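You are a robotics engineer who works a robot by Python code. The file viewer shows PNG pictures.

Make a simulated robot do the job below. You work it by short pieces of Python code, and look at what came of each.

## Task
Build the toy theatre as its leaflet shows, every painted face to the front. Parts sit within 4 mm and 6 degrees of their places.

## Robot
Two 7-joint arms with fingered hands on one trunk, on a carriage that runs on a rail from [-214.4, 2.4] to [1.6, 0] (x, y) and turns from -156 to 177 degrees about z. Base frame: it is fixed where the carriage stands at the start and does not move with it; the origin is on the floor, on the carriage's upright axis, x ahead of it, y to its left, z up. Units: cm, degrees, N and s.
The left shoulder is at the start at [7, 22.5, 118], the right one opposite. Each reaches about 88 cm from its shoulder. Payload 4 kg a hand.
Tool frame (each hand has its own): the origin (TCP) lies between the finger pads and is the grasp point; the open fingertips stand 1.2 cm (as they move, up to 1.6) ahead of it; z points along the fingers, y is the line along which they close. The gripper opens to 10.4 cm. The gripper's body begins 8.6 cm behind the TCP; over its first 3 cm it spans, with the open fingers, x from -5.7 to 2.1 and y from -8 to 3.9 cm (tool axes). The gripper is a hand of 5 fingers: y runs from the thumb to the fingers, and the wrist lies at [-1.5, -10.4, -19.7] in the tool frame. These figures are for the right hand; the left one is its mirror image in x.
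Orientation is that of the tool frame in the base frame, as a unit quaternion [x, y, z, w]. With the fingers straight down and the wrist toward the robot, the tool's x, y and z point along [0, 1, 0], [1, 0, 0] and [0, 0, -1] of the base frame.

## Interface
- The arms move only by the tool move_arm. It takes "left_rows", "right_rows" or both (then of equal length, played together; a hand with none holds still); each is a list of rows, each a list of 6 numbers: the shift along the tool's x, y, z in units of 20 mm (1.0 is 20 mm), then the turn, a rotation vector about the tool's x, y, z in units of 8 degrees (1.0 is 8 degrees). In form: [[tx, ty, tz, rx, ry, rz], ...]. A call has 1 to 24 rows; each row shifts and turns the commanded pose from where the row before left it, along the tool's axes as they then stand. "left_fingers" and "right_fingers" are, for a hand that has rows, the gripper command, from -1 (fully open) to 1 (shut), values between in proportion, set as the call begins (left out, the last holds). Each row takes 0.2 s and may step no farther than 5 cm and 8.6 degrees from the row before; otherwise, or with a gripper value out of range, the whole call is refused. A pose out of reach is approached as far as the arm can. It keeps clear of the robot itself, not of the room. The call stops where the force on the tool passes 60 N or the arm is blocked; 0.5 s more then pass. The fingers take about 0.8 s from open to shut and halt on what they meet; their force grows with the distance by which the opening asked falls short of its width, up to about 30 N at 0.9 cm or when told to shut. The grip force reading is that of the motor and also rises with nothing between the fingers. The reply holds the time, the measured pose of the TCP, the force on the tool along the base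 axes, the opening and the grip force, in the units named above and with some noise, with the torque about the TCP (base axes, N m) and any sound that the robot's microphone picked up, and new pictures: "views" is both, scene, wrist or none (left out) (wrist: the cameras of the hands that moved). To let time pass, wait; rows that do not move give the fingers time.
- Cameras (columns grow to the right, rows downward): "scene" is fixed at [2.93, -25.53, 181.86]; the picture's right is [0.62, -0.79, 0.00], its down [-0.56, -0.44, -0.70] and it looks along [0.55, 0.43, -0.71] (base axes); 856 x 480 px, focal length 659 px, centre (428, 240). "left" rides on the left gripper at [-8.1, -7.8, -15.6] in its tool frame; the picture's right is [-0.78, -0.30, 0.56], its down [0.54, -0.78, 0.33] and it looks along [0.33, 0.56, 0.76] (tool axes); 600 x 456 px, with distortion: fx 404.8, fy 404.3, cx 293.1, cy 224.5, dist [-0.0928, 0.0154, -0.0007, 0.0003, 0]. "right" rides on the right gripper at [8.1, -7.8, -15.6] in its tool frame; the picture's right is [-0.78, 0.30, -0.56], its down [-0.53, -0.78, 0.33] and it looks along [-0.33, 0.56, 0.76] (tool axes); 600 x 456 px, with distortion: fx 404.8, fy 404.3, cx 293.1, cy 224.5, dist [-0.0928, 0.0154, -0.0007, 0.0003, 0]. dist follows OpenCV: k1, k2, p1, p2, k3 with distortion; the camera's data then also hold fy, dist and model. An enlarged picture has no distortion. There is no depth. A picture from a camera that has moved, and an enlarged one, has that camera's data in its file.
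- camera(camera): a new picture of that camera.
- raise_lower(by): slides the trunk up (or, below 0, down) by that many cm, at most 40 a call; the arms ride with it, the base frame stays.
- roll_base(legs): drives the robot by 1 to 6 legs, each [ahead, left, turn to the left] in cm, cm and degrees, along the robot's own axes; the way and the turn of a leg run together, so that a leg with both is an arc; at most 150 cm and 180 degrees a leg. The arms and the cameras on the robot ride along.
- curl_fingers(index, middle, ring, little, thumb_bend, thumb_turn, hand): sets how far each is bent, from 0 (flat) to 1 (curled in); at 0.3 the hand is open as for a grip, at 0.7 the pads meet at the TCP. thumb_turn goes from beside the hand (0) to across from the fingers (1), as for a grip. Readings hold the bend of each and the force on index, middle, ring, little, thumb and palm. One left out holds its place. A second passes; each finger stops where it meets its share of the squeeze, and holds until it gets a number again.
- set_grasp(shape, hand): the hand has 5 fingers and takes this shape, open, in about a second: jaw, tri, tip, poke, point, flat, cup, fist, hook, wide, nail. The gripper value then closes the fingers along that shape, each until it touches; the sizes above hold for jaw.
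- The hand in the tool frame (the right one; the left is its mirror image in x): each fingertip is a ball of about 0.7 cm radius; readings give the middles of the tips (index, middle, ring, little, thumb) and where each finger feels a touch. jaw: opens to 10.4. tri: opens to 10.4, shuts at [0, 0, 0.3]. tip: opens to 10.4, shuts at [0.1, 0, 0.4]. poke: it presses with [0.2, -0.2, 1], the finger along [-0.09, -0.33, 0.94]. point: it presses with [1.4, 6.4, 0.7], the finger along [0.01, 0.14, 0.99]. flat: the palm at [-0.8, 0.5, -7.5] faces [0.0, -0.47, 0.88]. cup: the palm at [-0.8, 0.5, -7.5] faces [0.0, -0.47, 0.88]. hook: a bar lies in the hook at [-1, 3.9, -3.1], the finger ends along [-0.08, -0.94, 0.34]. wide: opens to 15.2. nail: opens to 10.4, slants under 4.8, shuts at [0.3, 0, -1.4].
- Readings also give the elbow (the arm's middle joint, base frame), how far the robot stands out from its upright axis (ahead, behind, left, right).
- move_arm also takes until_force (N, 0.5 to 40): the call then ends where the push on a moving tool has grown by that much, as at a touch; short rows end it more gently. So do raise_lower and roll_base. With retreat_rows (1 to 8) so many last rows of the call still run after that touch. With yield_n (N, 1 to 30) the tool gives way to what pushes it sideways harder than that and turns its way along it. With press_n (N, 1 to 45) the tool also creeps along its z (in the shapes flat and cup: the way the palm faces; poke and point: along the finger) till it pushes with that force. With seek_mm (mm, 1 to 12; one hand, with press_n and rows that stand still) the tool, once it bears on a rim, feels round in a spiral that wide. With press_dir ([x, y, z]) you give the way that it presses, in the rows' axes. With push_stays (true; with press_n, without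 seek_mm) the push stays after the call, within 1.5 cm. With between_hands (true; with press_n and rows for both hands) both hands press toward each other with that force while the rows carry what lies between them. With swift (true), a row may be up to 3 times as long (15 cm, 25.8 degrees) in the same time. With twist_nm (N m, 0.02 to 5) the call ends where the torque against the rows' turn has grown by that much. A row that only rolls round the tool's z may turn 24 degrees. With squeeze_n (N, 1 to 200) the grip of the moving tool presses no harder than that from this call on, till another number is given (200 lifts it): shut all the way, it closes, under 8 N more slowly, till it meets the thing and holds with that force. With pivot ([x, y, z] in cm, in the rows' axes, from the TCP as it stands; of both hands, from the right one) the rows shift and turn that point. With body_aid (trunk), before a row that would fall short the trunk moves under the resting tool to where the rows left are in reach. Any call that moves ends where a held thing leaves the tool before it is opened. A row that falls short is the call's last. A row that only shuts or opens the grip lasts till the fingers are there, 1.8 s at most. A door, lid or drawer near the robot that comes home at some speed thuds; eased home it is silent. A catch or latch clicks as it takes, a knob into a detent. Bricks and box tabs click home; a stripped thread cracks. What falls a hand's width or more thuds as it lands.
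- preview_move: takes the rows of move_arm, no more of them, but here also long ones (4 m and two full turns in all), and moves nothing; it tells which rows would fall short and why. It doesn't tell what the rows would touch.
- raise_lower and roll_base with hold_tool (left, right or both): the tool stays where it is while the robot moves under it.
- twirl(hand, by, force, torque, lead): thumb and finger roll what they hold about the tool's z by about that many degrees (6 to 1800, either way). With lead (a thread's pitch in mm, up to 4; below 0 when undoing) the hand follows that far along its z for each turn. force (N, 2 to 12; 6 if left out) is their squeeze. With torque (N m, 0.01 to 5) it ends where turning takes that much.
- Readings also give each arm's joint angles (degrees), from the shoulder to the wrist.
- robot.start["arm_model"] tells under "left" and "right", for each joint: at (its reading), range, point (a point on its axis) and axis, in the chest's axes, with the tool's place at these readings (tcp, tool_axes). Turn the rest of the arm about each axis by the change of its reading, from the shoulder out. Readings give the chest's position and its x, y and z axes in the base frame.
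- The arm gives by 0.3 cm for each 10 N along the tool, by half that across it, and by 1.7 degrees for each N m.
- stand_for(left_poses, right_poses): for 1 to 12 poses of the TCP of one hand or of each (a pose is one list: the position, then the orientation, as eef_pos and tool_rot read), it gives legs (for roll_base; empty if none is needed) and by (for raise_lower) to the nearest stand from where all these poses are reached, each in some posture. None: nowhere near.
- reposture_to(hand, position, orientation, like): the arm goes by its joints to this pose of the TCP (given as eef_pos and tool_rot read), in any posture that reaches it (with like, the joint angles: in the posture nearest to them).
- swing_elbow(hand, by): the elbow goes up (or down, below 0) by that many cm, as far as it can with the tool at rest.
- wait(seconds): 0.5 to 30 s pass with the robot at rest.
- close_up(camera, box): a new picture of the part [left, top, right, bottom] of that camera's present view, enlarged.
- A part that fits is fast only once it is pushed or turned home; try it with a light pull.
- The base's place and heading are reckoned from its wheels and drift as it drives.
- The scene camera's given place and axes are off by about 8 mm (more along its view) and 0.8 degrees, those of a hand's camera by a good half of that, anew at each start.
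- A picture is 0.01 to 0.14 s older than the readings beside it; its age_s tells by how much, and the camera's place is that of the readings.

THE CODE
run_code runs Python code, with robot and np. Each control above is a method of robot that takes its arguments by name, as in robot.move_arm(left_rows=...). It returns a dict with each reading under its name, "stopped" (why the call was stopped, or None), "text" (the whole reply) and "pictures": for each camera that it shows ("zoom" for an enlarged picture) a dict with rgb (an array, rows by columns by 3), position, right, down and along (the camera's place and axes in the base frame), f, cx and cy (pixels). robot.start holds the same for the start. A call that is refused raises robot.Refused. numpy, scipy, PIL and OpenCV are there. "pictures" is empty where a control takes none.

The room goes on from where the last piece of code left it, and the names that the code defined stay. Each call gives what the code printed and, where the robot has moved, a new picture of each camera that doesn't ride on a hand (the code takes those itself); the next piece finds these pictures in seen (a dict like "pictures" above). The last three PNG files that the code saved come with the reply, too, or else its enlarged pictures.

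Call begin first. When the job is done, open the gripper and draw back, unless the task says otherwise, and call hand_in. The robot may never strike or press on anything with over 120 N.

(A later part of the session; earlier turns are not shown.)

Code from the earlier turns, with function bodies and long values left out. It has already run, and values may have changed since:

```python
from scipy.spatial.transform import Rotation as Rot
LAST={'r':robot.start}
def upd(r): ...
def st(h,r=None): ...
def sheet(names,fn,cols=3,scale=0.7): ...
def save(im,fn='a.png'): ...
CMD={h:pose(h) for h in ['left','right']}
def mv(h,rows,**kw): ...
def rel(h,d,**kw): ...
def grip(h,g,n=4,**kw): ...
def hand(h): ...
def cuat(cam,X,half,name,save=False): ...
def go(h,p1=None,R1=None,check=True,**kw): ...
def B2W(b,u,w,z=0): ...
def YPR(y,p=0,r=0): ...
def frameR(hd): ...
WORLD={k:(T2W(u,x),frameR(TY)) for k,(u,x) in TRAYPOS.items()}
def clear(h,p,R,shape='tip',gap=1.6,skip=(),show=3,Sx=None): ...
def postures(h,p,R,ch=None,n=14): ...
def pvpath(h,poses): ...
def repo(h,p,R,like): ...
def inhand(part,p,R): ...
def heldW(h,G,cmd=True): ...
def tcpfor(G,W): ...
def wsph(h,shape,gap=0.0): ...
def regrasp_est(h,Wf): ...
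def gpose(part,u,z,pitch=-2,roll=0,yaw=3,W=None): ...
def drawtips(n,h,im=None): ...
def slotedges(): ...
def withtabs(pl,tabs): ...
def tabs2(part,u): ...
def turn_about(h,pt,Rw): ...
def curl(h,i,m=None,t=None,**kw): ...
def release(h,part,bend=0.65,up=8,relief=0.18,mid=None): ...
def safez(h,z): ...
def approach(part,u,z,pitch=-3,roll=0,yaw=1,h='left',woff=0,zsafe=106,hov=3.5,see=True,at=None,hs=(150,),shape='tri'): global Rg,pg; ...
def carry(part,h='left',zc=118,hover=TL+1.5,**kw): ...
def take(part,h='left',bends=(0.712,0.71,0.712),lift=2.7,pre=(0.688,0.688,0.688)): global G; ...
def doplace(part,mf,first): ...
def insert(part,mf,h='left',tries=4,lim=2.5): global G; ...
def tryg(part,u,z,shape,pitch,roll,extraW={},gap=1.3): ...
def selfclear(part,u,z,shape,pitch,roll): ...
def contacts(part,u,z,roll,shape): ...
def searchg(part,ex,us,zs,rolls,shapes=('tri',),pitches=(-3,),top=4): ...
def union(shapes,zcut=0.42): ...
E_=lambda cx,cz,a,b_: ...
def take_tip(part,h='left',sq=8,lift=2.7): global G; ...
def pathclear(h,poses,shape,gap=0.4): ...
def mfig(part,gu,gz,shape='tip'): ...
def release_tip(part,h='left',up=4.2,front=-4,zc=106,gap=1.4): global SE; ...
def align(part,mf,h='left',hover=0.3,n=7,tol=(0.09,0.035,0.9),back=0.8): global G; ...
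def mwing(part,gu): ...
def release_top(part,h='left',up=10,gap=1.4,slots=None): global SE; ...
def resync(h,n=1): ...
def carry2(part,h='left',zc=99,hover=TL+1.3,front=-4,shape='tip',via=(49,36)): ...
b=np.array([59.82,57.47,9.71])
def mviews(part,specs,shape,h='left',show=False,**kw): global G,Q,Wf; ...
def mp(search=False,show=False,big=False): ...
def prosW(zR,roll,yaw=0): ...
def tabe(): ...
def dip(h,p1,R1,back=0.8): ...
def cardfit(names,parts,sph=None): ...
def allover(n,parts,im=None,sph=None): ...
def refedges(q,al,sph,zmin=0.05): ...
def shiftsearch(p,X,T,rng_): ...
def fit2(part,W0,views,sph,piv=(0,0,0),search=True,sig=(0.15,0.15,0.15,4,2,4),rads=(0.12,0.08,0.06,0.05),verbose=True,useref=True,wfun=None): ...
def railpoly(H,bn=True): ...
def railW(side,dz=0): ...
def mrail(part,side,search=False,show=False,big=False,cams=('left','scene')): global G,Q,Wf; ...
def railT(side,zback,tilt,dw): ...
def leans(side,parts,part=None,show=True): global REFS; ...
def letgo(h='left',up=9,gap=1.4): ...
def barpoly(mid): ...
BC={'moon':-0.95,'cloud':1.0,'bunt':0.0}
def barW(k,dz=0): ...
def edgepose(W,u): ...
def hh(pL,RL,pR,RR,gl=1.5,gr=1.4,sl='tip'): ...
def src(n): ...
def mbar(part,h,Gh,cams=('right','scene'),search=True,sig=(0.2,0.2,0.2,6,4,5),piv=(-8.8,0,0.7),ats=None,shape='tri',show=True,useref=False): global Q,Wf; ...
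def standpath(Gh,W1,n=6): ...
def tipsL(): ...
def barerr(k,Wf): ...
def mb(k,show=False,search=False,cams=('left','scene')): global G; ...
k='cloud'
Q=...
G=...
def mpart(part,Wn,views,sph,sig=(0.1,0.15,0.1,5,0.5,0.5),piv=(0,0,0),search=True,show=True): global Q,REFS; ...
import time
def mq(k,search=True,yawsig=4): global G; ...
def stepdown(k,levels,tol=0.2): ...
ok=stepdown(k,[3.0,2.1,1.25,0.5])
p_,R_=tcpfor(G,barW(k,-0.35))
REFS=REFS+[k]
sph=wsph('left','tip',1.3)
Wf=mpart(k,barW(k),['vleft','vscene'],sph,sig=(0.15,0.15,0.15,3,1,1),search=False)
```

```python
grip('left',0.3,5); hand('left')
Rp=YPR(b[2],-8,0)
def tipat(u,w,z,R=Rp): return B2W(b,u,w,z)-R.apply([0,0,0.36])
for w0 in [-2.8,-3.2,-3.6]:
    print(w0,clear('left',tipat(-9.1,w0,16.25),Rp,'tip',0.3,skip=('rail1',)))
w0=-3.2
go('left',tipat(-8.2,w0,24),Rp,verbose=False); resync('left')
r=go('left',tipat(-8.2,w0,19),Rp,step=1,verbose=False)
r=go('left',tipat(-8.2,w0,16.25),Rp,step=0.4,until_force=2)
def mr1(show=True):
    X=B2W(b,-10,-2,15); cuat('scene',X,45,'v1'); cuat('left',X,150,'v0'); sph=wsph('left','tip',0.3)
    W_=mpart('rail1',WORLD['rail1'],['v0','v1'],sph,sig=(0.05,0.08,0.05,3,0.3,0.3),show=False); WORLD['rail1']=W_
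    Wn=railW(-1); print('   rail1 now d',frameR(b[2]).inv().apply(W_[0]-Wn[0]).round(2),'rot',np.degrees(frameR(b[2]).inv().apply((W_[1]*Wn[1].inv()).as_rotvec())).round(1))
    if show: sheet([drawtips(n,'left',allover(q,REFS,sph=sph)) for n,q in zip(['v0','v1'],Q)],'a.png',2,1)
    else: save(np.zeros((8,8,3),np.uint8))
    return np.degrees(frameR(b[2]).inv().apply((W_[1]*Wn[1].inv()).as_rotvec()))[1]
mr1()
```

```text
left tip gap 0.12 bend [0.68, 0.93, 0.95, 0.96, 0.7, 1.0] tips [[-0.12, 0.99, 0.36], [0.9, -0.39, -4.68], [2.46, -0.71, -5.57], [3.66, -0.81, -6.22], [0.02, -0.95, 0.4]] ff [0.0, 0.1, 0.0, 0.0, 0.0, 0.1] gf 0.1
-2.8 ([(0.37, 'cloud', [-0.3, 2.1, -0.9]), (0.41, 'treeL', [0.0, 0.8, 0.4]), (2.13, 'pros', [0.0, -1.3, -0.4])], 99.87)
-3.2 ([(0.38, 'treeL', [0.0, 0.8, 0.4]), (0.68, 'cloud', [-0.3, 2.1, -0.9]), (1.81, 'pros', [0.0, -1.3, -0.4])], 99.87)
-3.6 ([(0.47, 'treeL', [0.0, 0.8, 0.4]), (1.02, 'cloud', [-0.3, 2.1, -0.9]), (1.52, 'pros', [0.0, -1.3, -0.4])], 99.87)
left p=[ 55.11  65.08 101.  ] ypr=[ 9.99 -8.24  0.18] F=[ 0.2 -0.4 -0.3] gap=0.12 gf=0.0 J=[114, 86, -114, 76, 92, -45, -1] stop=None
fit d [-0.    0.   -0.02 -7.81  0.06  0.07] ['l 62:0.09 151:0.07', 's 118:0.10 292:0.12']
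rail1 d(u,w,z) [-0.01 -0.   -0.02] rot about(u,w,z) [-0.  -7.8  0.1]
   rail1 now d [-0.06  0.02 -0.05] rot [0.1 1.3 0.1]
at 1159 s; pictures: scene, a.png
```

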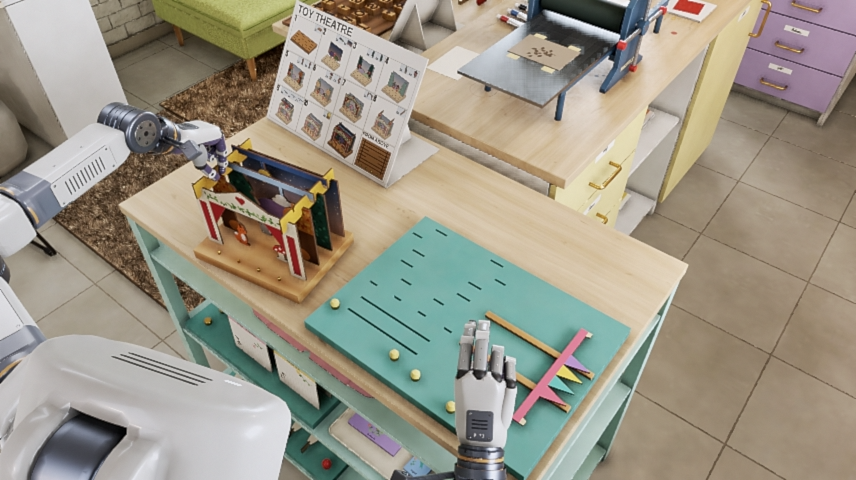

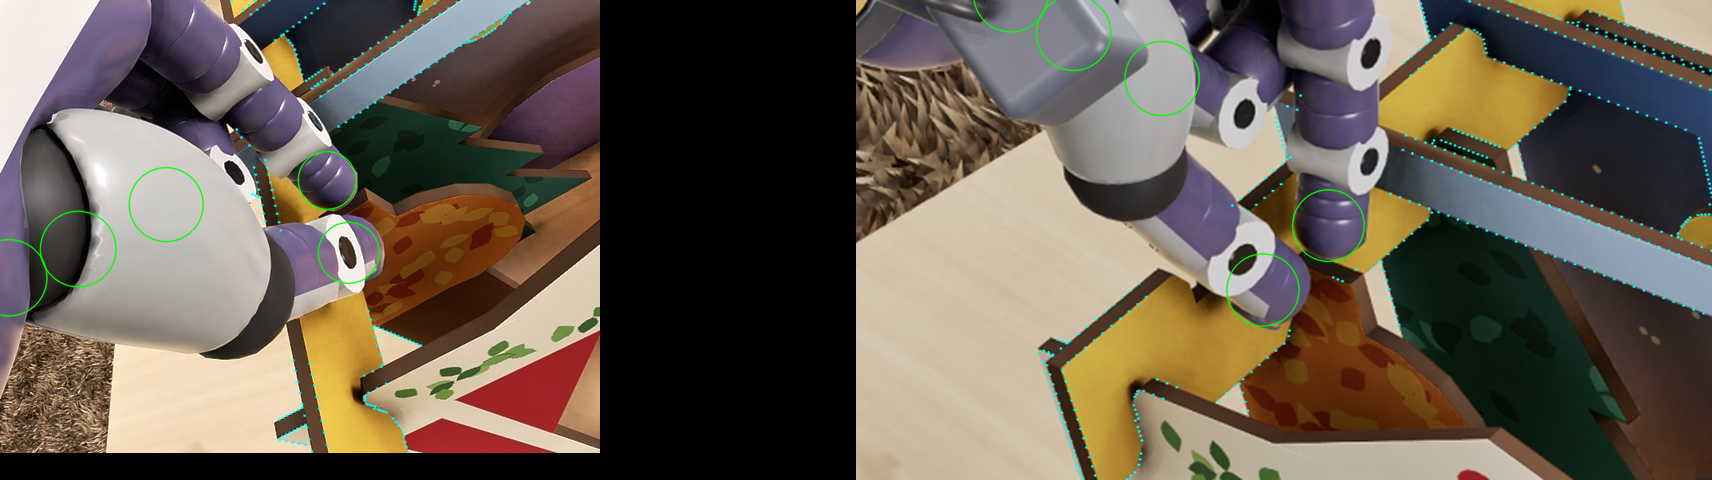

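```python
r=rel('left',[0,0,3],step=0.6,until_force=2,verbose=False); rel('left',[0,0,10],verbose=False)
go('left',np.array([54,44,118.]),YPR(22,-4),verbose=False)
upd(robot.set_grasp(shape='tri',hand='left')); mv('left',[[0]*6],squeeze_n=200); grip('left',1.5,6); curl('left',0.645); hand('left')
k='bunt'
def vpose(W):
    o,Rk=W; R=Rk*Rot.from_matrix(np.array([[-1,0,0],[0,0,1],[0,1,0.]]).T); return o+Rk.apply([0,0,-0.08])-R.apply([-0.1,0,0.36]),R
pe,Re=vpose(WORLD[k]); print(pe)
GRp=inhand(k,pe,Re)
WH2=(np.array([58,16,106.]),frameR(30)); pR,RR=tcpfor(GRp,WH2)
for o_ in postures('right',pR,RR,n=5)[:2]: print('  R',round(o_[0],2),o_[1].round(),o_[2].round(1))
for uL in [-3.8,-4.3,-4.8]:
    pL,RL=gpose(k,uL,0.75,-3,0,1,W=WH2); pf,Rf=gpose(k,uL,0.75,-3,0,1,W=barW(k))
    print(uL,hh(pL,RL,pR,RR,1.5,3.0,'tri'),hh(pL,RL,pR,RR,1.5,5.5,'tri')[0],clear('left',pf,Rf,'tri',0.4),clear('left',pf,Rf,'tri',1.3))
for o_ in postures('left',pL,RL,n=5)[:2]: print('  L',round(o_[0],2),o_[1].round(),o_[2].round(1))
print(st('right'))
```

```text
left fingers gap 1.56 bend [0.64, 0.64, 0.95, 0.96, 0.65, 1.0] tips [[-0.62, 1.48, 0.44], [1.05, 1.47, 0.42], [2.46, -0.71, -5.57], [3.63, -0.78, -6.11], [0.02, -1.43, 0.25]] ff [0.0, 0.1, 0.1, 0.0, 0.0, 0.0] gf 0.0
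[65.46 -4.94 85.56]
  R 0.02 [ 39.   7. -68.  91.  84.  45. -62.] [ 28.9 -24.6  92. ]
  R 0.04 [ 46.   9. -77.  91. -89. -53. 118.] [ 31.6 -25.8  94.7]
-3.8 (np.float64(0.86), array([ 0. , -2.8, -2.9]), array([ 1. ,  3.7, -2.5])) 0.75 ([(0.2, 'pros', [0.0, -1.3, -0.4]), (1.32, 'cloud', [0.9, 2.9, -1.6]), (2.72, 'treeL', [0.9, 0.9, 0.4])], 99.9) ([(-0.08, 'pros', [0.0, -1.4, 0.3]), (0.98, 'cloud', [0.9, 2.8, -0.8]), (2.58, 'treeL', [0.9, 1.4, 0.4])], 99.88)
-4.3 (np.float64(1.36), array([ 0. , -2.8, -2.9]), array([ 1. ,  3.7, -2.5])) 1.25 ([(0.35, 'pros', [0.0, -1.3, -0.4]), (1.32, 'cloud', [0.9, 2.9, -1.6]), (2.29, 'treeL', [0.9, 0.9, 0.4])], 99.9) ([(-0.02, 'pros', [0.0, -1.4, 0.3]), (0.98, 'cloud', [0.9, 2.8, -0.8]), (2.13, 'treeL', [0.9, 1.4, 0.4])], 99.88)
-4.8 (np.float64(1.86), array([ 0. , -2.8, -2.9]), array([ 1. ,  4. , -3.3])) 1.74 ([(0.48, 'pros', [0.0, -1.0, 0.3]), (1.32, 'cloud', [0.9, 2.9, -1.6]), (1.89, 'treeL', [0.9, 0.9, 0.4])], 99.9) ([(0.08, 'pros', [0.0, -1.4, 0.3]), (0.98, 'cloud', [0.9, 2.8, -0.8]), (1.71, 'treeL', [0.9, 1.4, 0.4])], 99.88)
  L 0.09 [ 115.   43. -105.  114.   68.  -92.  100.] [ 31.   44.3 128.5]
  L 0.1 [ 118.   42. -109.  114. -111.   89.  -79.] [ 30.7  44.  129.8]
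right p=[ 49.6    1.84 106.95] ypr=[100.68 -85.75 -70.05] F=[ 0.7 -0.2  0.2] gap=4.22 gf=0.0 J=[38, 36, -75, 121, -87, -51, 112] stop=None
at 1169 s; pictures: scene
```

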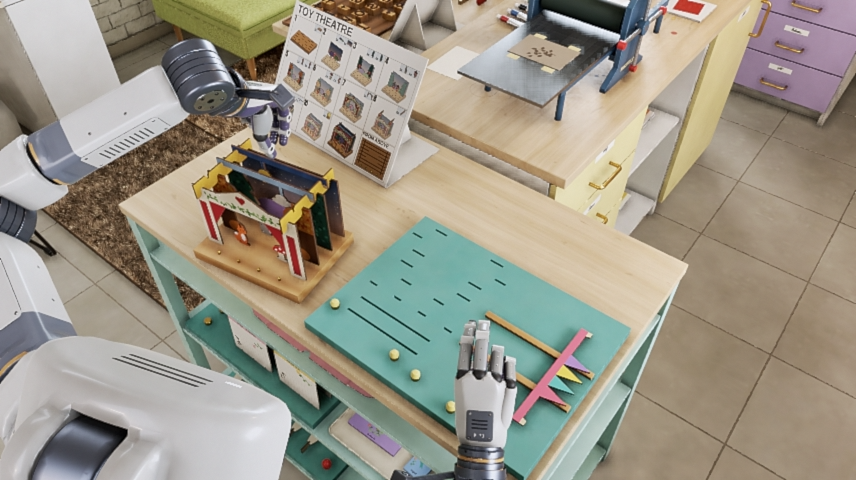

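```python
curl('right',0.51,0.51,0.505); hand('right')
rel('right',[3,-4,5],verbose=False)
for o_ in postures('right',pe,Re,n=6)[:3]: print('  R',round(o_[0],2),o_[1].round(),o_[2].round(1))
repo('right',pe+[-3,0,24],Re,[86,20,-63,78,100,-82,-31]); resync('right')
go('right',pe+[0,0,10],Re,verbose=False); go('right',pe+[0,0,2.5],Re,step=1.5); resync('right')
o,Rk=WORLD[k]
cuat('right',o+Rk.apply([0,0,-1]),200,'v0'); cuat('scene',o+Rk.apply([0,0,0]),85,'v1')
sheet([drawtips(n,'right',allover(n,['bunt'])) for n in ['v0','v1']],'a.png',2,1)
```

```text
right fingers gap 5.07 bend [0.51, 0.51, 0.95, 0.96, 0.52, 1.0] tips [[0.62, 3.2, 0.34], [-1.08, 3.18, 0.51], [-2.53, -0.67, -5.45], [-3.51, -0.73, -6.16], [-0.27, -3.27, 0.25]] ff [0.0, 0.0, 0.1, 0.0, 0.0, 0.1] gf 0.1
  R 0.02 [ 68.  15. -65.  50.  95. -72. -65.] [ 38.1 -29.7 106.2]
  R 0.03 [ 75.  17. -83.  50. -68.  65. 113.] [ 39.  -30.7 109.8]
right p=[ 62.44  -4.83 109.46] ypr=[89.43  0.11 -0.  ] F=[-0.3 -0.3 -0.5] gap=5.04 gf=0.2 J=[86, 20, -62, 64, 101, -87, -45] stop=None
right p=[65.48 -4.91 88.02] ypr=[89.31  0.23 -0.12] F=[ 0.2  0.7 -0.5] gap=5.04 gf=0.1 J=[70, 16, -64, 52, 95, -74, -63] stop=None
at 1180 s; pictures: scene, a.png
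```

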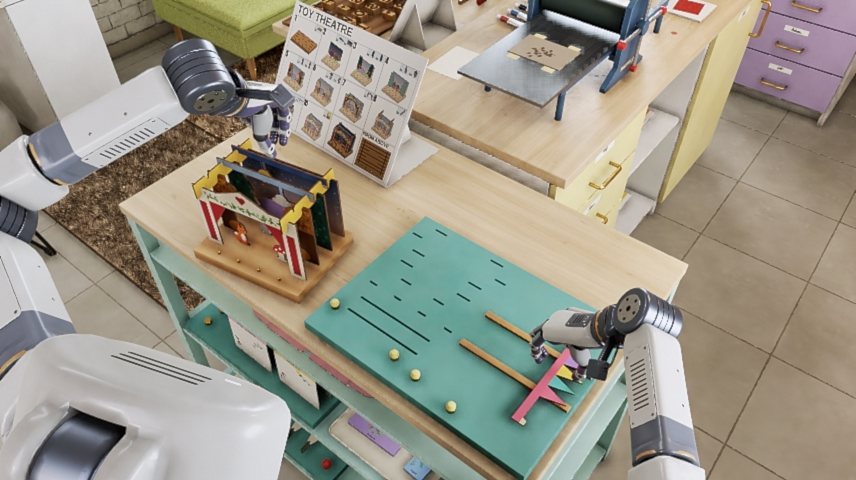

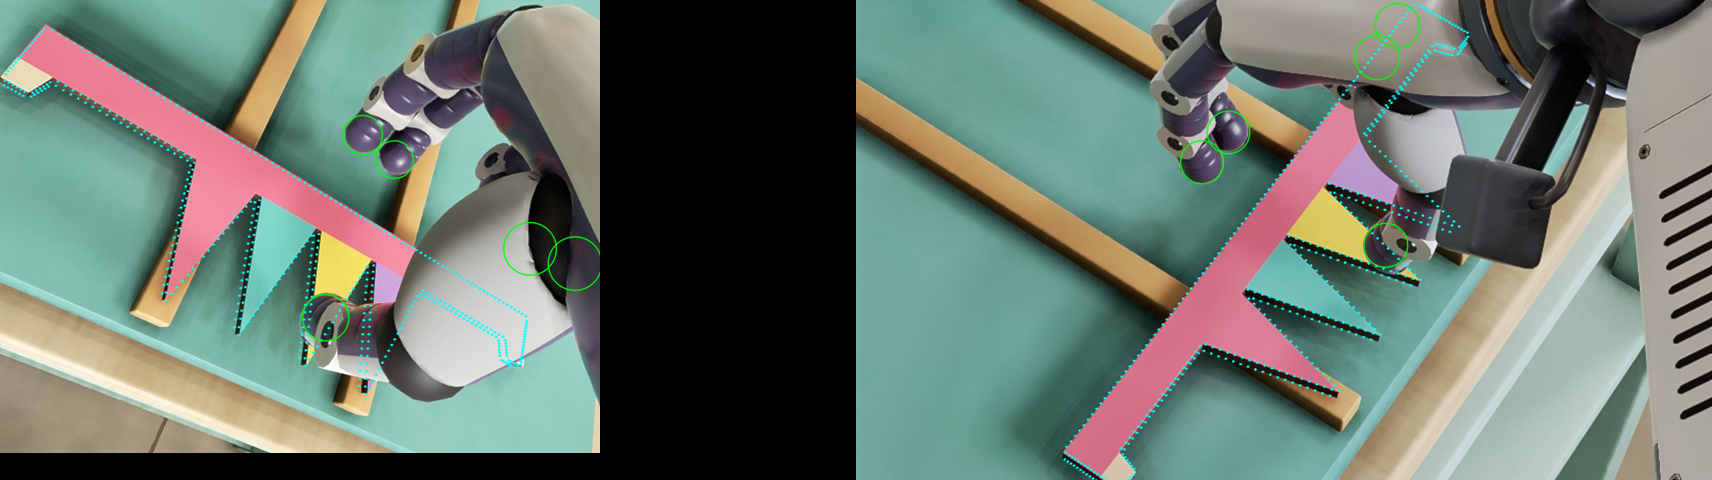

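```python
curl('right',0.55,0.55,0.47); hand('right')
pe2=pe+Rk.apply([-0.08,0,0])
go('right',pe2+[0,0,1.8],Re,step=0.4,verbose=False)
r=go('right',pe2,Re,step=0.3,until_force=2); print(LAST['r']['right_finger forces'])
cuat('right',o+Rk.apply([0,0,-1]),130,'v0'); cuat('scene',o+Rk.apply([0,0,-1]),35,'v1')
sheet([drawtips(n,'right',allover(n,['bunt'])) for n in ['v0','v1']],'a.png',2,1)
```

```text
right fingers gap 4.98 bend [0.55, 0.55, 0.95, 0.96, 0.49, 1.0] tips [[0.57, 2.69, 0.43], [-1.14, 2.5, 0.4], [-2.53, -0.67, -5.45], [-3.51, -0.73, -6.16], [-0.33, -3.68, 0.31]] ff [0.0, 0.0, 0.0, 0.0, 0.1, 0.0] gf 0.0
right p=[65.42 -5.04 85.51] ypr=[89.31  0.11 -0.12] F=[-0.9  0.1 -0.5] gap=4.98 gf=0.1 J=[68, 15, -64, 50, 94, -72, -65] stop=None
[0.0, 0.0, 0.0, 0.1, 0.1, 0.1]
at 1183 s; pictures: scene, a.png
```

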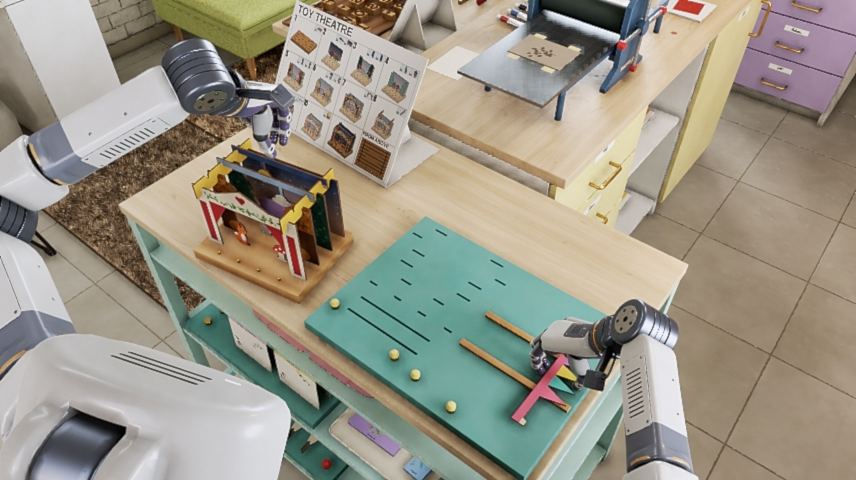

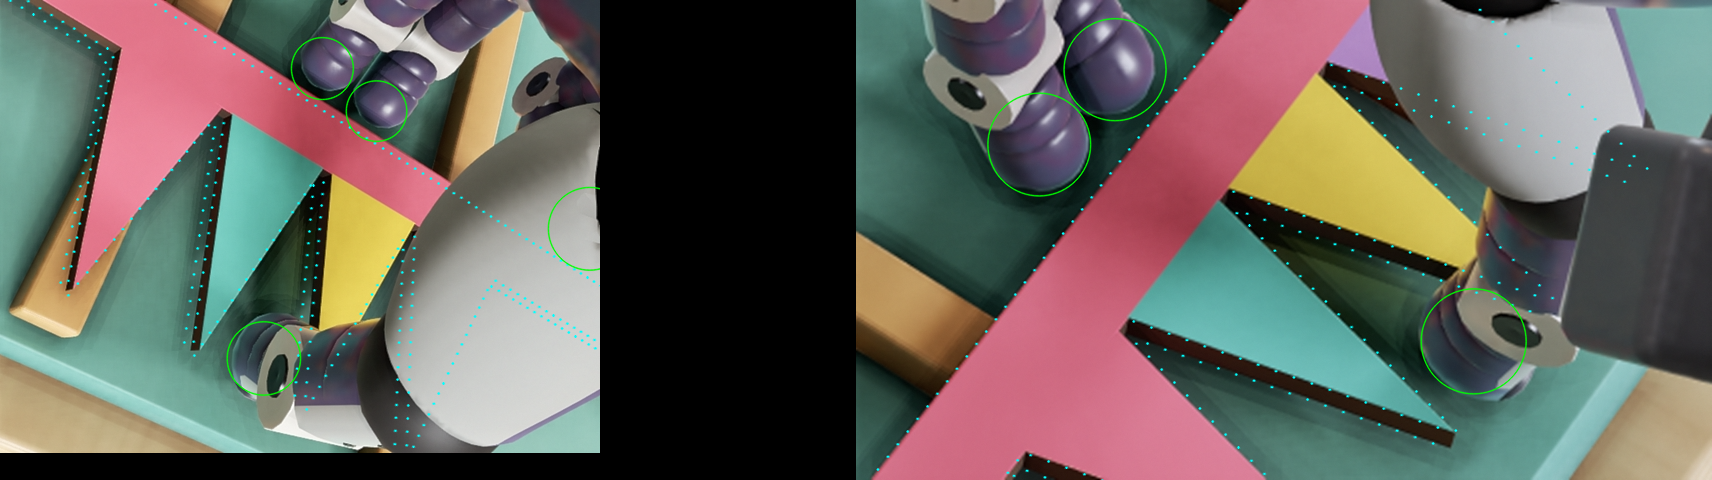

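```python
rel('right',[0,0,0.15],verbose=False)
bi,bm,bt=0.58,0.58,0.565
curl('right',bi,bm,bt); hand('right')
for i in range(6):
    f=LAST['r']['right_finger forces']
    if f[4]>4.2: break
    bi=min(bi+0.008,0.606); bm=min(bm+0.008,0.606); bt+=0.012
    curl('right',bi,bm,bt); print(round(bi,3),round(bt,3),end=' '); hand('right')
print(st('right'))
cuat('right',o+Rk.apply([0,0,-1]),200,'v0'); cuat('scene',o+Rk.apply([0,0,-1]),70,'v1')
sheet([drawtips(n,'right',allover(n,['bunt'])) for n in ['v0','v1']],'a.png',2,1)
```

```text
right fingers gap 3.58 bend [0.57, 0.57, 0.95, 0.96, 0.55, 1.0] tips [[0.57, 2.37, 0.39], [-1.09, 2.35, 0.35], [-2.53, -0.67, -5.45], [-3.51, -0.73, -6.16], [-0.2, -2.56, 0.33]] ff [0.1, 0.0, 0.0, 0.0, 0.1, 0.0] gf 0.0
0.588 0.577 right fingers gap 3.34 bend [0.58, 0.58, 0.95, 0.96, 0.56, 1.0] tips [[0.6, 2.34, 0.38], [-1.06, 2.32, 0.33], [-2.53, -0.67, -5.45], [-3.51, -0.73, -6.16], [-0.16, -2.51, 0.32]] ff [0.1, 0.1, 0.0, 0.1, 0.1, 0.0] gf 0.3
0.596 0.589 right fingers gap 3.14 bend [0.59, 0.59, 0.95, 0.96, 0.57, 1.0] tips [[0.59, 2.21, 0.38], [-1.1, 2.28, 0.33], [-2.53, -0.67, -5.45], [-3.51, -0.73, -6.16], [-0.16, -2.41, 0.39]] ff [0.2, 0.2, 0.0, 0.1, 0.1, 0.1] gf 0.2
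0.604 0.601 right fingers gap 2.58 bend [0.6, 0.6, 0.95, 0.96, 0.61, 1.0] tips [[0.47, 2.08, 0.53], [-1.11, 1.84, 0.54], [-2.53, -0.67, -5.45], [-3.51, -0.73, -6.16], [0.02, -1.96, 0.27]] ff [1.5, 1.1, 0.0, 0.0, 3.6, 0.1] gf 3.2
0.606 0.613 right fingers gap 2.56 bend [0.59, 0.59, 0.95, 0.96, 0.61, 1.0] tips [[0.66, 2.02, 0.38], [-1.1, 2.16, 0.38], [-2.53, -0.67, -5.45], [-3.51, -0.73, -6.16], [-0.05, -1.89, 0.21]] ff [1.7, 0.5, 0.0, 0.1, 3.5, 0.0] gf 2.8
0.606 0.625 right fingers gap 2.42 bend [0.6, 0.6, 0.95, 0.96, 0.62, 1.0] tips [[0.55, 2.02, 0.31], [-1.11, 1.97, 0.38], [-2.53, -0.67, -5.45], [-3.51, -0.73, -6.16], [-0.03, -1.8, 0.32]] ff [1.9, 1.8, 0.1, 0.0, 5.3, 0.0] gf 5.1
right p=[65.46 -5.   85.77] ypr=[89.31  0.23 -0.12] F=[0.3 0.6 0.5] gap=2.42 gf=5.1 J=[68, 15, -64, 50, 94, -72, -65] stop=None
at 1189 s; pictures: scene, a.png
```

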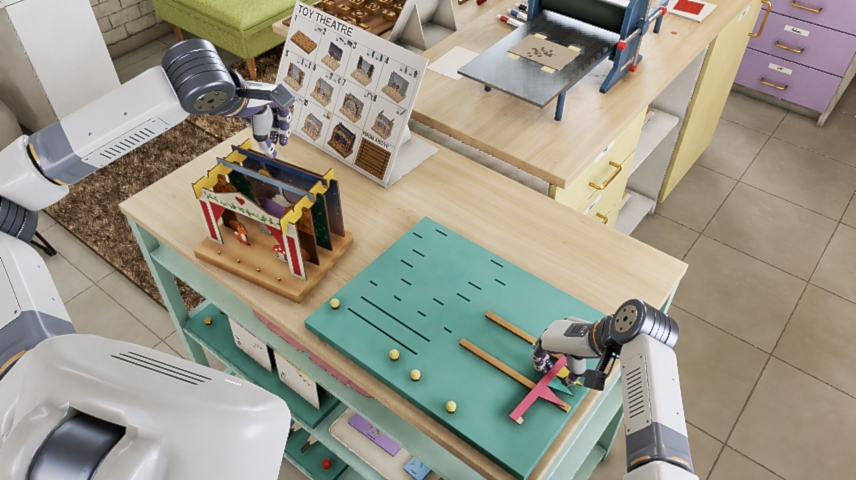

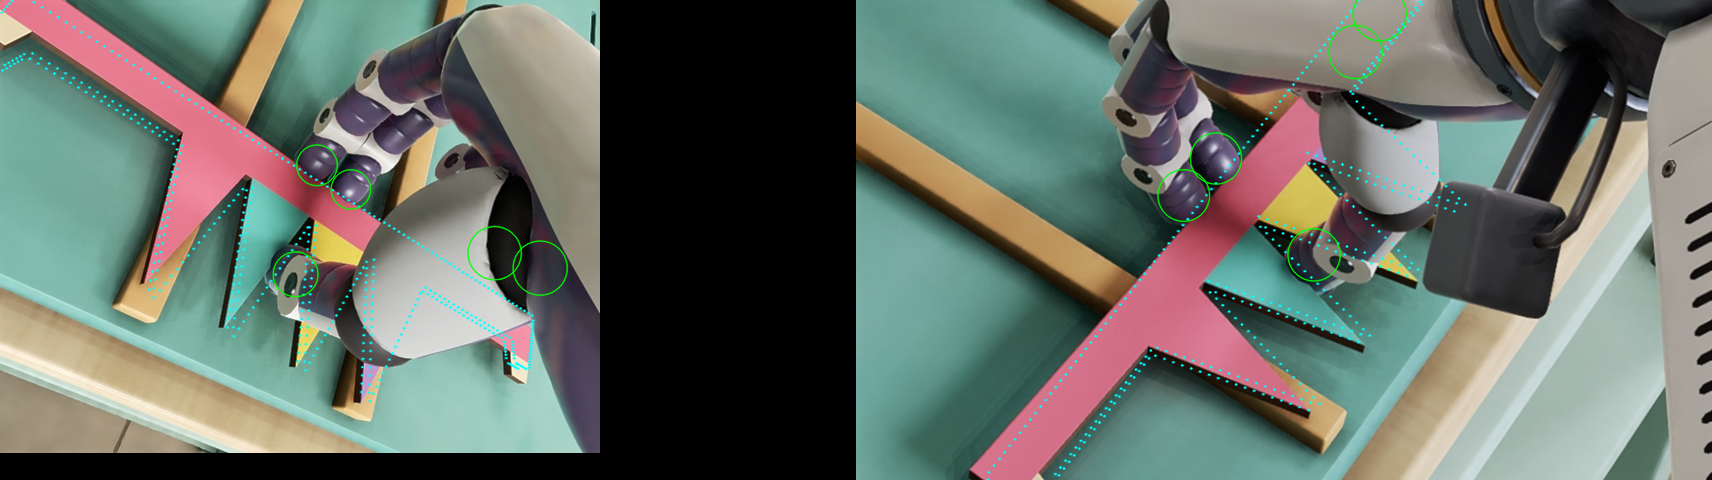

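```python
GR=inhand(k,*CMD['right']); W_bunt0=WORLD.pop(k)
r=rel('right',[0,0,2.5],step=0.3,until_force=5); hand('right'); print(LAST['r']['right_touch'])
GR2=mbar(k,'right',GR,ats={'right':((-2,0,-1),240)},sig=(0.2,0.2,0.2,5,4,3),piv=(0,0,0))
print(Wf[0],Wf[0]+Wf[1].apply([11,0,0]),Wf[0]+Wf[1].apply([-11,0,0]),Wf[0]+Wf[1].apply([0,0,-4.5]))
Rk2=GR2[1]; print('tips in bar frame',[Rk2.inv().apply(np.array(t)-GR2[0]).round(2) for t in np.array(LAST['r']['right_fingertips'])[[0,1,4]]])
```

```text
right p=[65.45 -4.99 88.3 ] ypr=[89.31  0.23 -0.23] F=[-1.2  0.4  0.3] gap=2.37 gf=4.7 J=[70, 16, -66, 52, 96, -73, -62] stop=None
right fingers gap 2.37 bend [0.6, 0.6, 0.95, 0.96, 0.61, 1.0] tips [[0.55, 2.02, 0.31], [-1.11, 1.97, 0.38], [-2.53, -0.67, -5.45], [-3.51, -0.73, -6.16], [0.17, -1.69, 0.29]] ff [2.2, 1.6, 0.0, 0.0, 5.6, 0.0] gf 4.7
[[0.67, 1.58, 0.35], [-1.12, 1.28, 0.38], None, None, [-0.05, -1.65, 0.26]]
fit d [-0.13 -0.06 -0.05 -0.73  3.24  1.87] ['r 174:0.16', 's 248:0.12']
[65.42 -4.9  87.76] [76.39 -5.67 87.4 ] [54.46 -4.14 88.11] [65.11 -9.39 87.82]
tips in bar frame [array([-0.71, -0.14,  1.95]), array([ 0.95, -0.13,  1.99]), array([-0.12, -0.13, -1.74])]
at 1192 s; pictures: scene, a.png
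```

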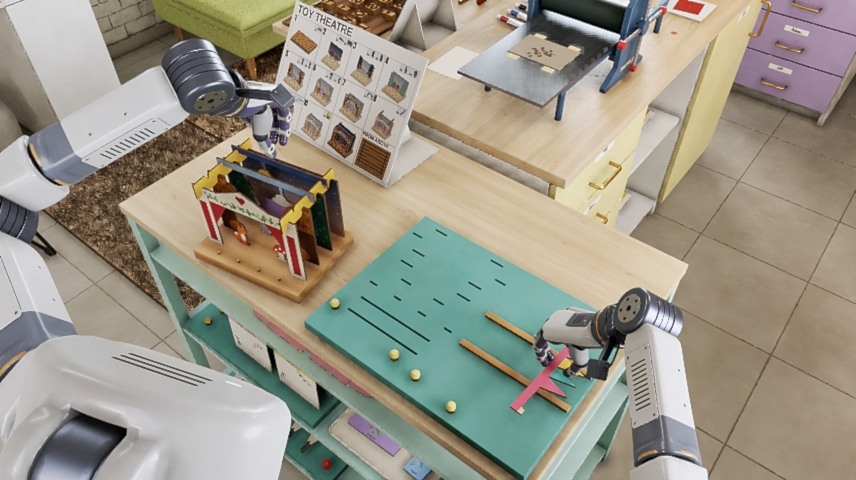

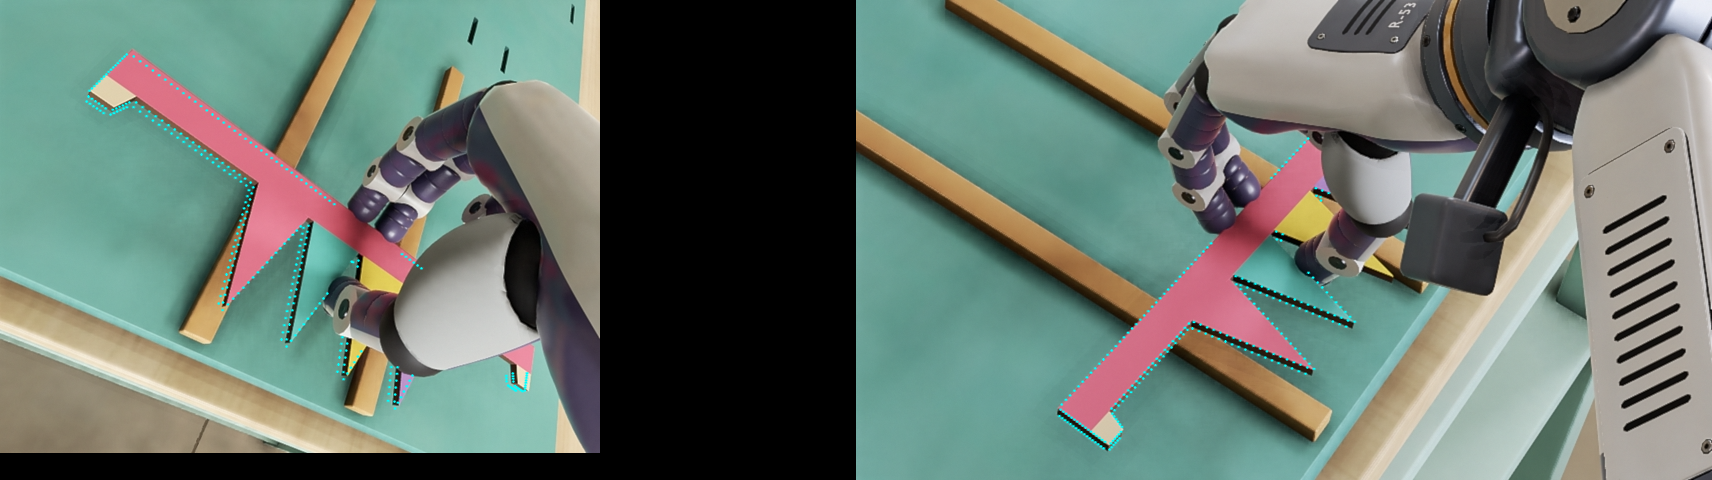

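```python
GR=GR2
rel('right',[-2,4,14],step=1.2,verbose=False); print(LAST['r']['right_finger forces'])
path=standpath(GR,WH2,8); print(pvpath('right',path))
for p_,R_ in path:
    go('right',p_,R_,step=1.5,astep=4,verbose=False); f=LAST['r']['right_finger forces']; print(f,np.round(LAST['r']['right_joint angles']))
    if min(f[0],f[1])<0.5: print('weak'); break
resync('right'); print(st('right'))
GR2=mbar(k,'right',GR,ats={'right':((-2,0,-1),240)},search=True,sig=(0.15,0.15,0.15,3,3,3),piv=(0,0,0))
```

```text
[2.1, 1.7, 0.0, 0.2, 5.6, 0.0]
every row is in reach
[2.0, 1.7, 0.1, 0.1, 5.6, 0.0] [ 76.  21. -60.  72.  98. -69. -39.]
[1.9, 1.6, 0.1, 0.0, 5.7, 0.0] [ 69.  25. -57.  83.  93. -56. -32.]
[1.9, 1.6, 0.0, 0.1, 5.8, 0.1] [ 62.  27. -56.  92.  84. -40. -21.]
[1.9, 1.4, 0.0, 0.0, 5.9, 0.0] [ 54.  27. -55. 100.  63. -28.  -6.]
[1.9, 1.5, 0.1, 0.1, 6.0, 0.1] [ 40.  18. -45. 104.  37. -23.   3.]
[1.8, 1.5, 0.0, 0.0, 6.1, 0.0] [ 26.   6. -38. 104.  19. -15.   0.]
[1.8, 1.4, 0.0, 0.0, 6.2, 0.1] [ 17.  -6. -35.  99.   9.  -0.  -7.]
[1.7, 1.4, 0.0, 0.0, 5.2, 0.0] [ 28.   1. -55.  91.  67.  33. -60.]
resync right [-0.07  0.16  0.19] 0.31
right p=[ 57.51  15.99 106.15] ypr=[ 127.92  -86.61 -100.01] F=[ 0.6  0.1 -0.5] gap=2.36 gf=4.4 J=[28, 1, -55, 91, 67, 33, -60] stop=None
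fit d [-0.02 -0.15  0.02  0.4  -0.02  0.8 ] ['r 285:0.16', 's 300:0.13']
at 1206 s; pictures: scene, a.png
```

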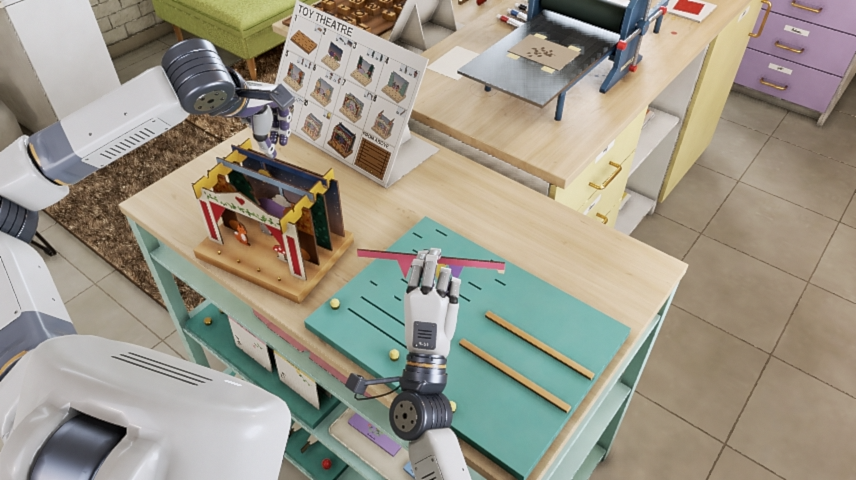

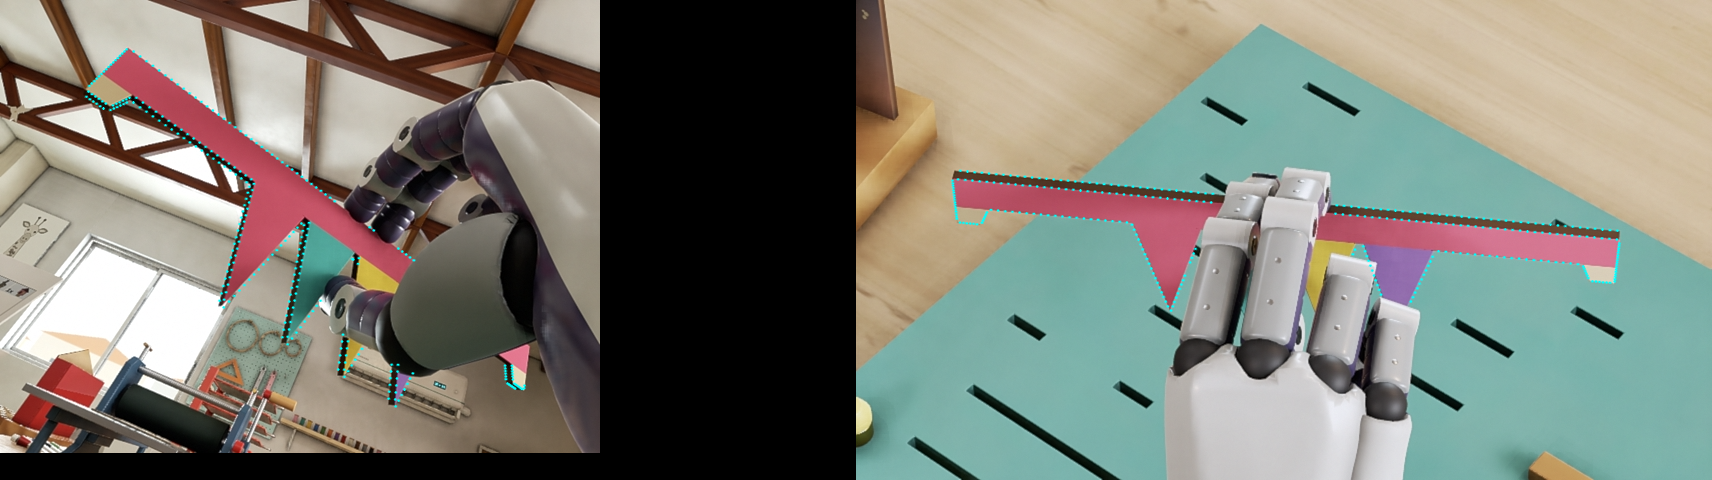

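```python
GR=GR2; Wb=heldW('right',GR); uL=-4.6; resync('left')
pL,RL=gpose(k,uL,0.7,-3,0,1,W=Wb); pR,RR=CMD['right']
print([hh(pL+[0,0,dz],RL,pR,RR,1.5,2.4,'tri')[0] for dz in (10,8,6,4,2,0)],pvpath('left',[(pL+[0,0,11],RL),(pL,RL)]))
go('left',pL+[0,0,11],RL); resync('left'); go('left',pL+[0,0,4],RL,step=1,until_force=3); resync('left')
_wsph=wsph
def mbar(part,h,Gh,cams=('right','scene'),search=True,sig=(0.2,0.2,0.2,6,4,5),piv=(-8.8,0,0.7),ats=None,shape='tri',show=True,useref=False):
    global Wf,Q
    Wp=heldW(h,Gh); ns=[]
    ats=ats or {}
    for cam in cams:
        at,hf=ats.get(cam,((0,0,-0.5),95 if cam=='scene' else 260))
        cuat(cam,Wp[0]+Wp[1].apply(at),hf,'v'+cam); ns.append('v'+cam)
    sph=np.r_[wsph('right','tri',LAST['r']['right_finger_gap']),wsph('left','tri',LAST['r']['left_finger_gap'])]
    Wf,Q=fit2(part,Wp,ns,sph,piv=piv,search=search,sig=sig,useref=useref)
    if show:
        WORLD[part]=Wf; sheet([allover(q,[part]+(REFS if useref else []),sph=sph) for q in Q],'a.png',min(len(Q),2),1); WORLD.pop(part)
    return regrasp_est(h,Wf)
GR2=mbar(k,'right',GR,cams=('left','scene','right'),ats={'right':((-2,0,-1),240),'left':((-1,0,0),260)},search=False,sig=(0.15,0.15,0.15,2,2,2),piv=(0,0,0))
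```

```text
resync left [ 0.15 -0.08 -0.04] 0.51
[np.float64(6.44), np.float64(4.74), np.float64(3.23), np.float64(2.13), np.float64(1.64), np.float64(1.36)] every row is in reach
left p=[ 55.35  20.12 118.08] ypr=[31.68 -3.12  0.3 ] F=[ 0.4 -0.7 -0.6] gap=1.56 gf=0.1 J=[126, 40, -102, 106, 79, -97, 91] stop=None
resync left [-0.09  0.09 -0.18] 0.35
left p=[ 55.44  20.07 111.28] ypr=[31.6  -3.09 -0.37] F=[-0.4 -0.3  0.2] gap=1.56 gf=0.0 J=[120, 42, -105, 112, 73, -93, 98] stop=None
fit d [ 0.05  0.03 -0.02 -0.04 -0.02  0.01] ['l 177:0.10', 's 300:0.13', 'r 282:0.16']
at 1213 s; pictures: scene, a.png
```

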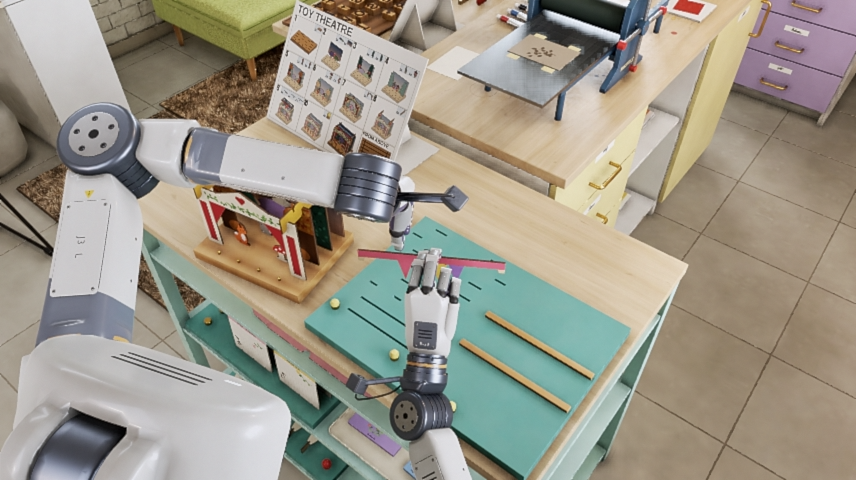

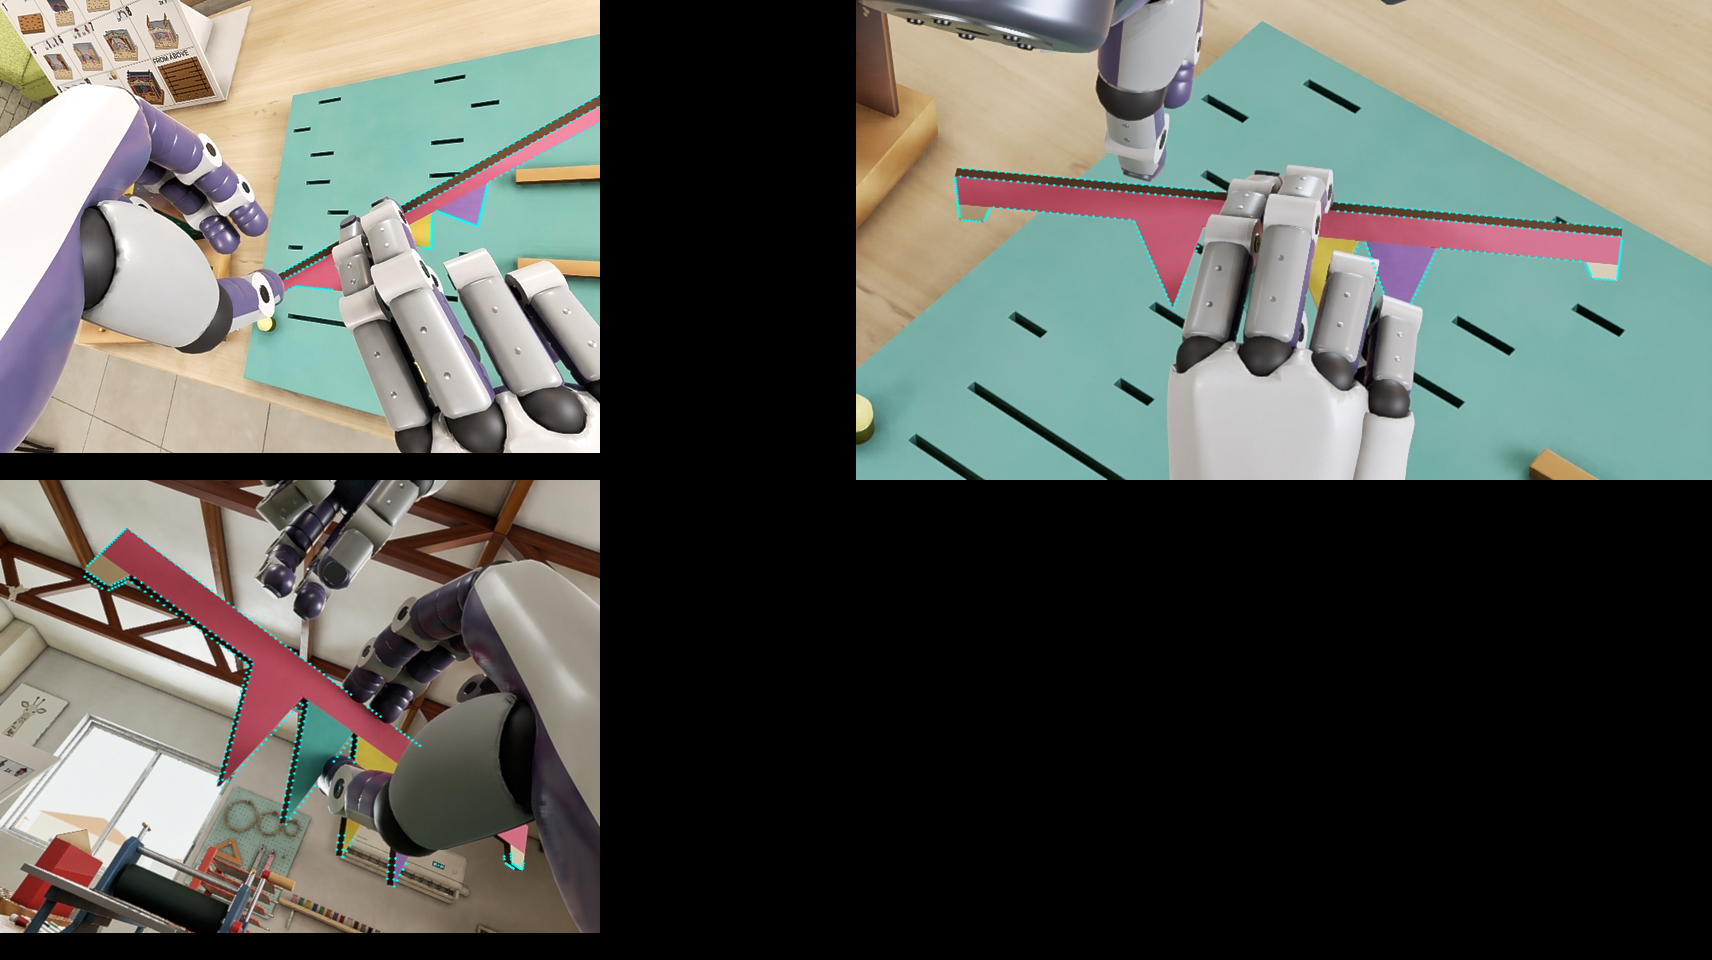

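```python
GR=GR2; Wb=heldW('right',GR)
pL,RL=gpose(k,uL,0.7,-3,0,1,W=Wb)
go('left',pL+[0,0,2.8],RL,step=0.5,verbose=False)
r=go('left',pL,RL,step=0.4,until_force=2); print(LAST['r']['left_finger forces'],LAST['r']['right_finger forces']); assert not r['stopped']
curl('left',0.688); hand('left'); print(LAST['r']['right_finger forces'])
curl('left',0.712,0.71,0.712); upd(robot.wait(seconds=0.5)); hand('left'); print(LAST['r']['right_finger forces'],LAST['r']['left_touch'])
WORLD[k]=Wb; G=inhand(k,*CMD['left']); WORLD.pop(k)
G2=mbar(k,'left',G,cams=('left','scene'),ats={'left':((-2,0,0),260)},search=True,sig=(0.15,0.15,0.15,4,3,3),piv=(uL,0,0.7))
```

```text
left p=[ 55.45  20.01 107.4 ] ypr=[31.54 -3.2  -0.31] F=[-0.1 -0.2  0.1] gap=1.56 gf=0.0 J=[117, 42, -108, 114, 69, -90, 101] stop=None
[0.1, 0.0, 0.0, 0.1, 0.1, 0.0] [1.6, 1.5, 0.0, 0.0, 5.2, 0.0]
left fingers gap 0.64 bend [0.68, 0.67, 0.95, 0.96, 0.68, 1.0] tips [[-0.56, 1.03, 0.38], [1.05, 1.01, 0.47], [2.46, -0.71, -5.57], [3.63, -0.78, -6.11], [0.0, -1.12, 0.31]] ff [0.1, 0.0, 0.1, 0.0, 0.0, 0.0] gf 0.1
[1.7, 1.5, 0.0, 0.1, 5.3, 0.0]
left fingers gap 0.02 bend [0.7, 0.71, 0.95, 0.96, 0.7, 1.0] tips [[-0.42, 0.56, 0.32], [1.1, 0.54, 0.25], [2.46, -0.71, -5.57], [3.63, -0.78, -6.11], [-0.05, -0.73, 0.33]] ff [6.3, 5.8, 0.1, 0.0, 12.7, 0.0] gf 12.6
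[1.8, 1.3, 0.0, 0.1, 5.5, 0.1] [[-0.5, 0.04, 0.3], [1.09, 0.1, 0.22], None, None, [0.01, -0.32, 0.32]]
fit d [-0.01 -0.2   0.06  0.93  0.57  2.74] ['l 161:0.11', 's 235:0.14']
at 1219 s; pictures: scene, a.png
```

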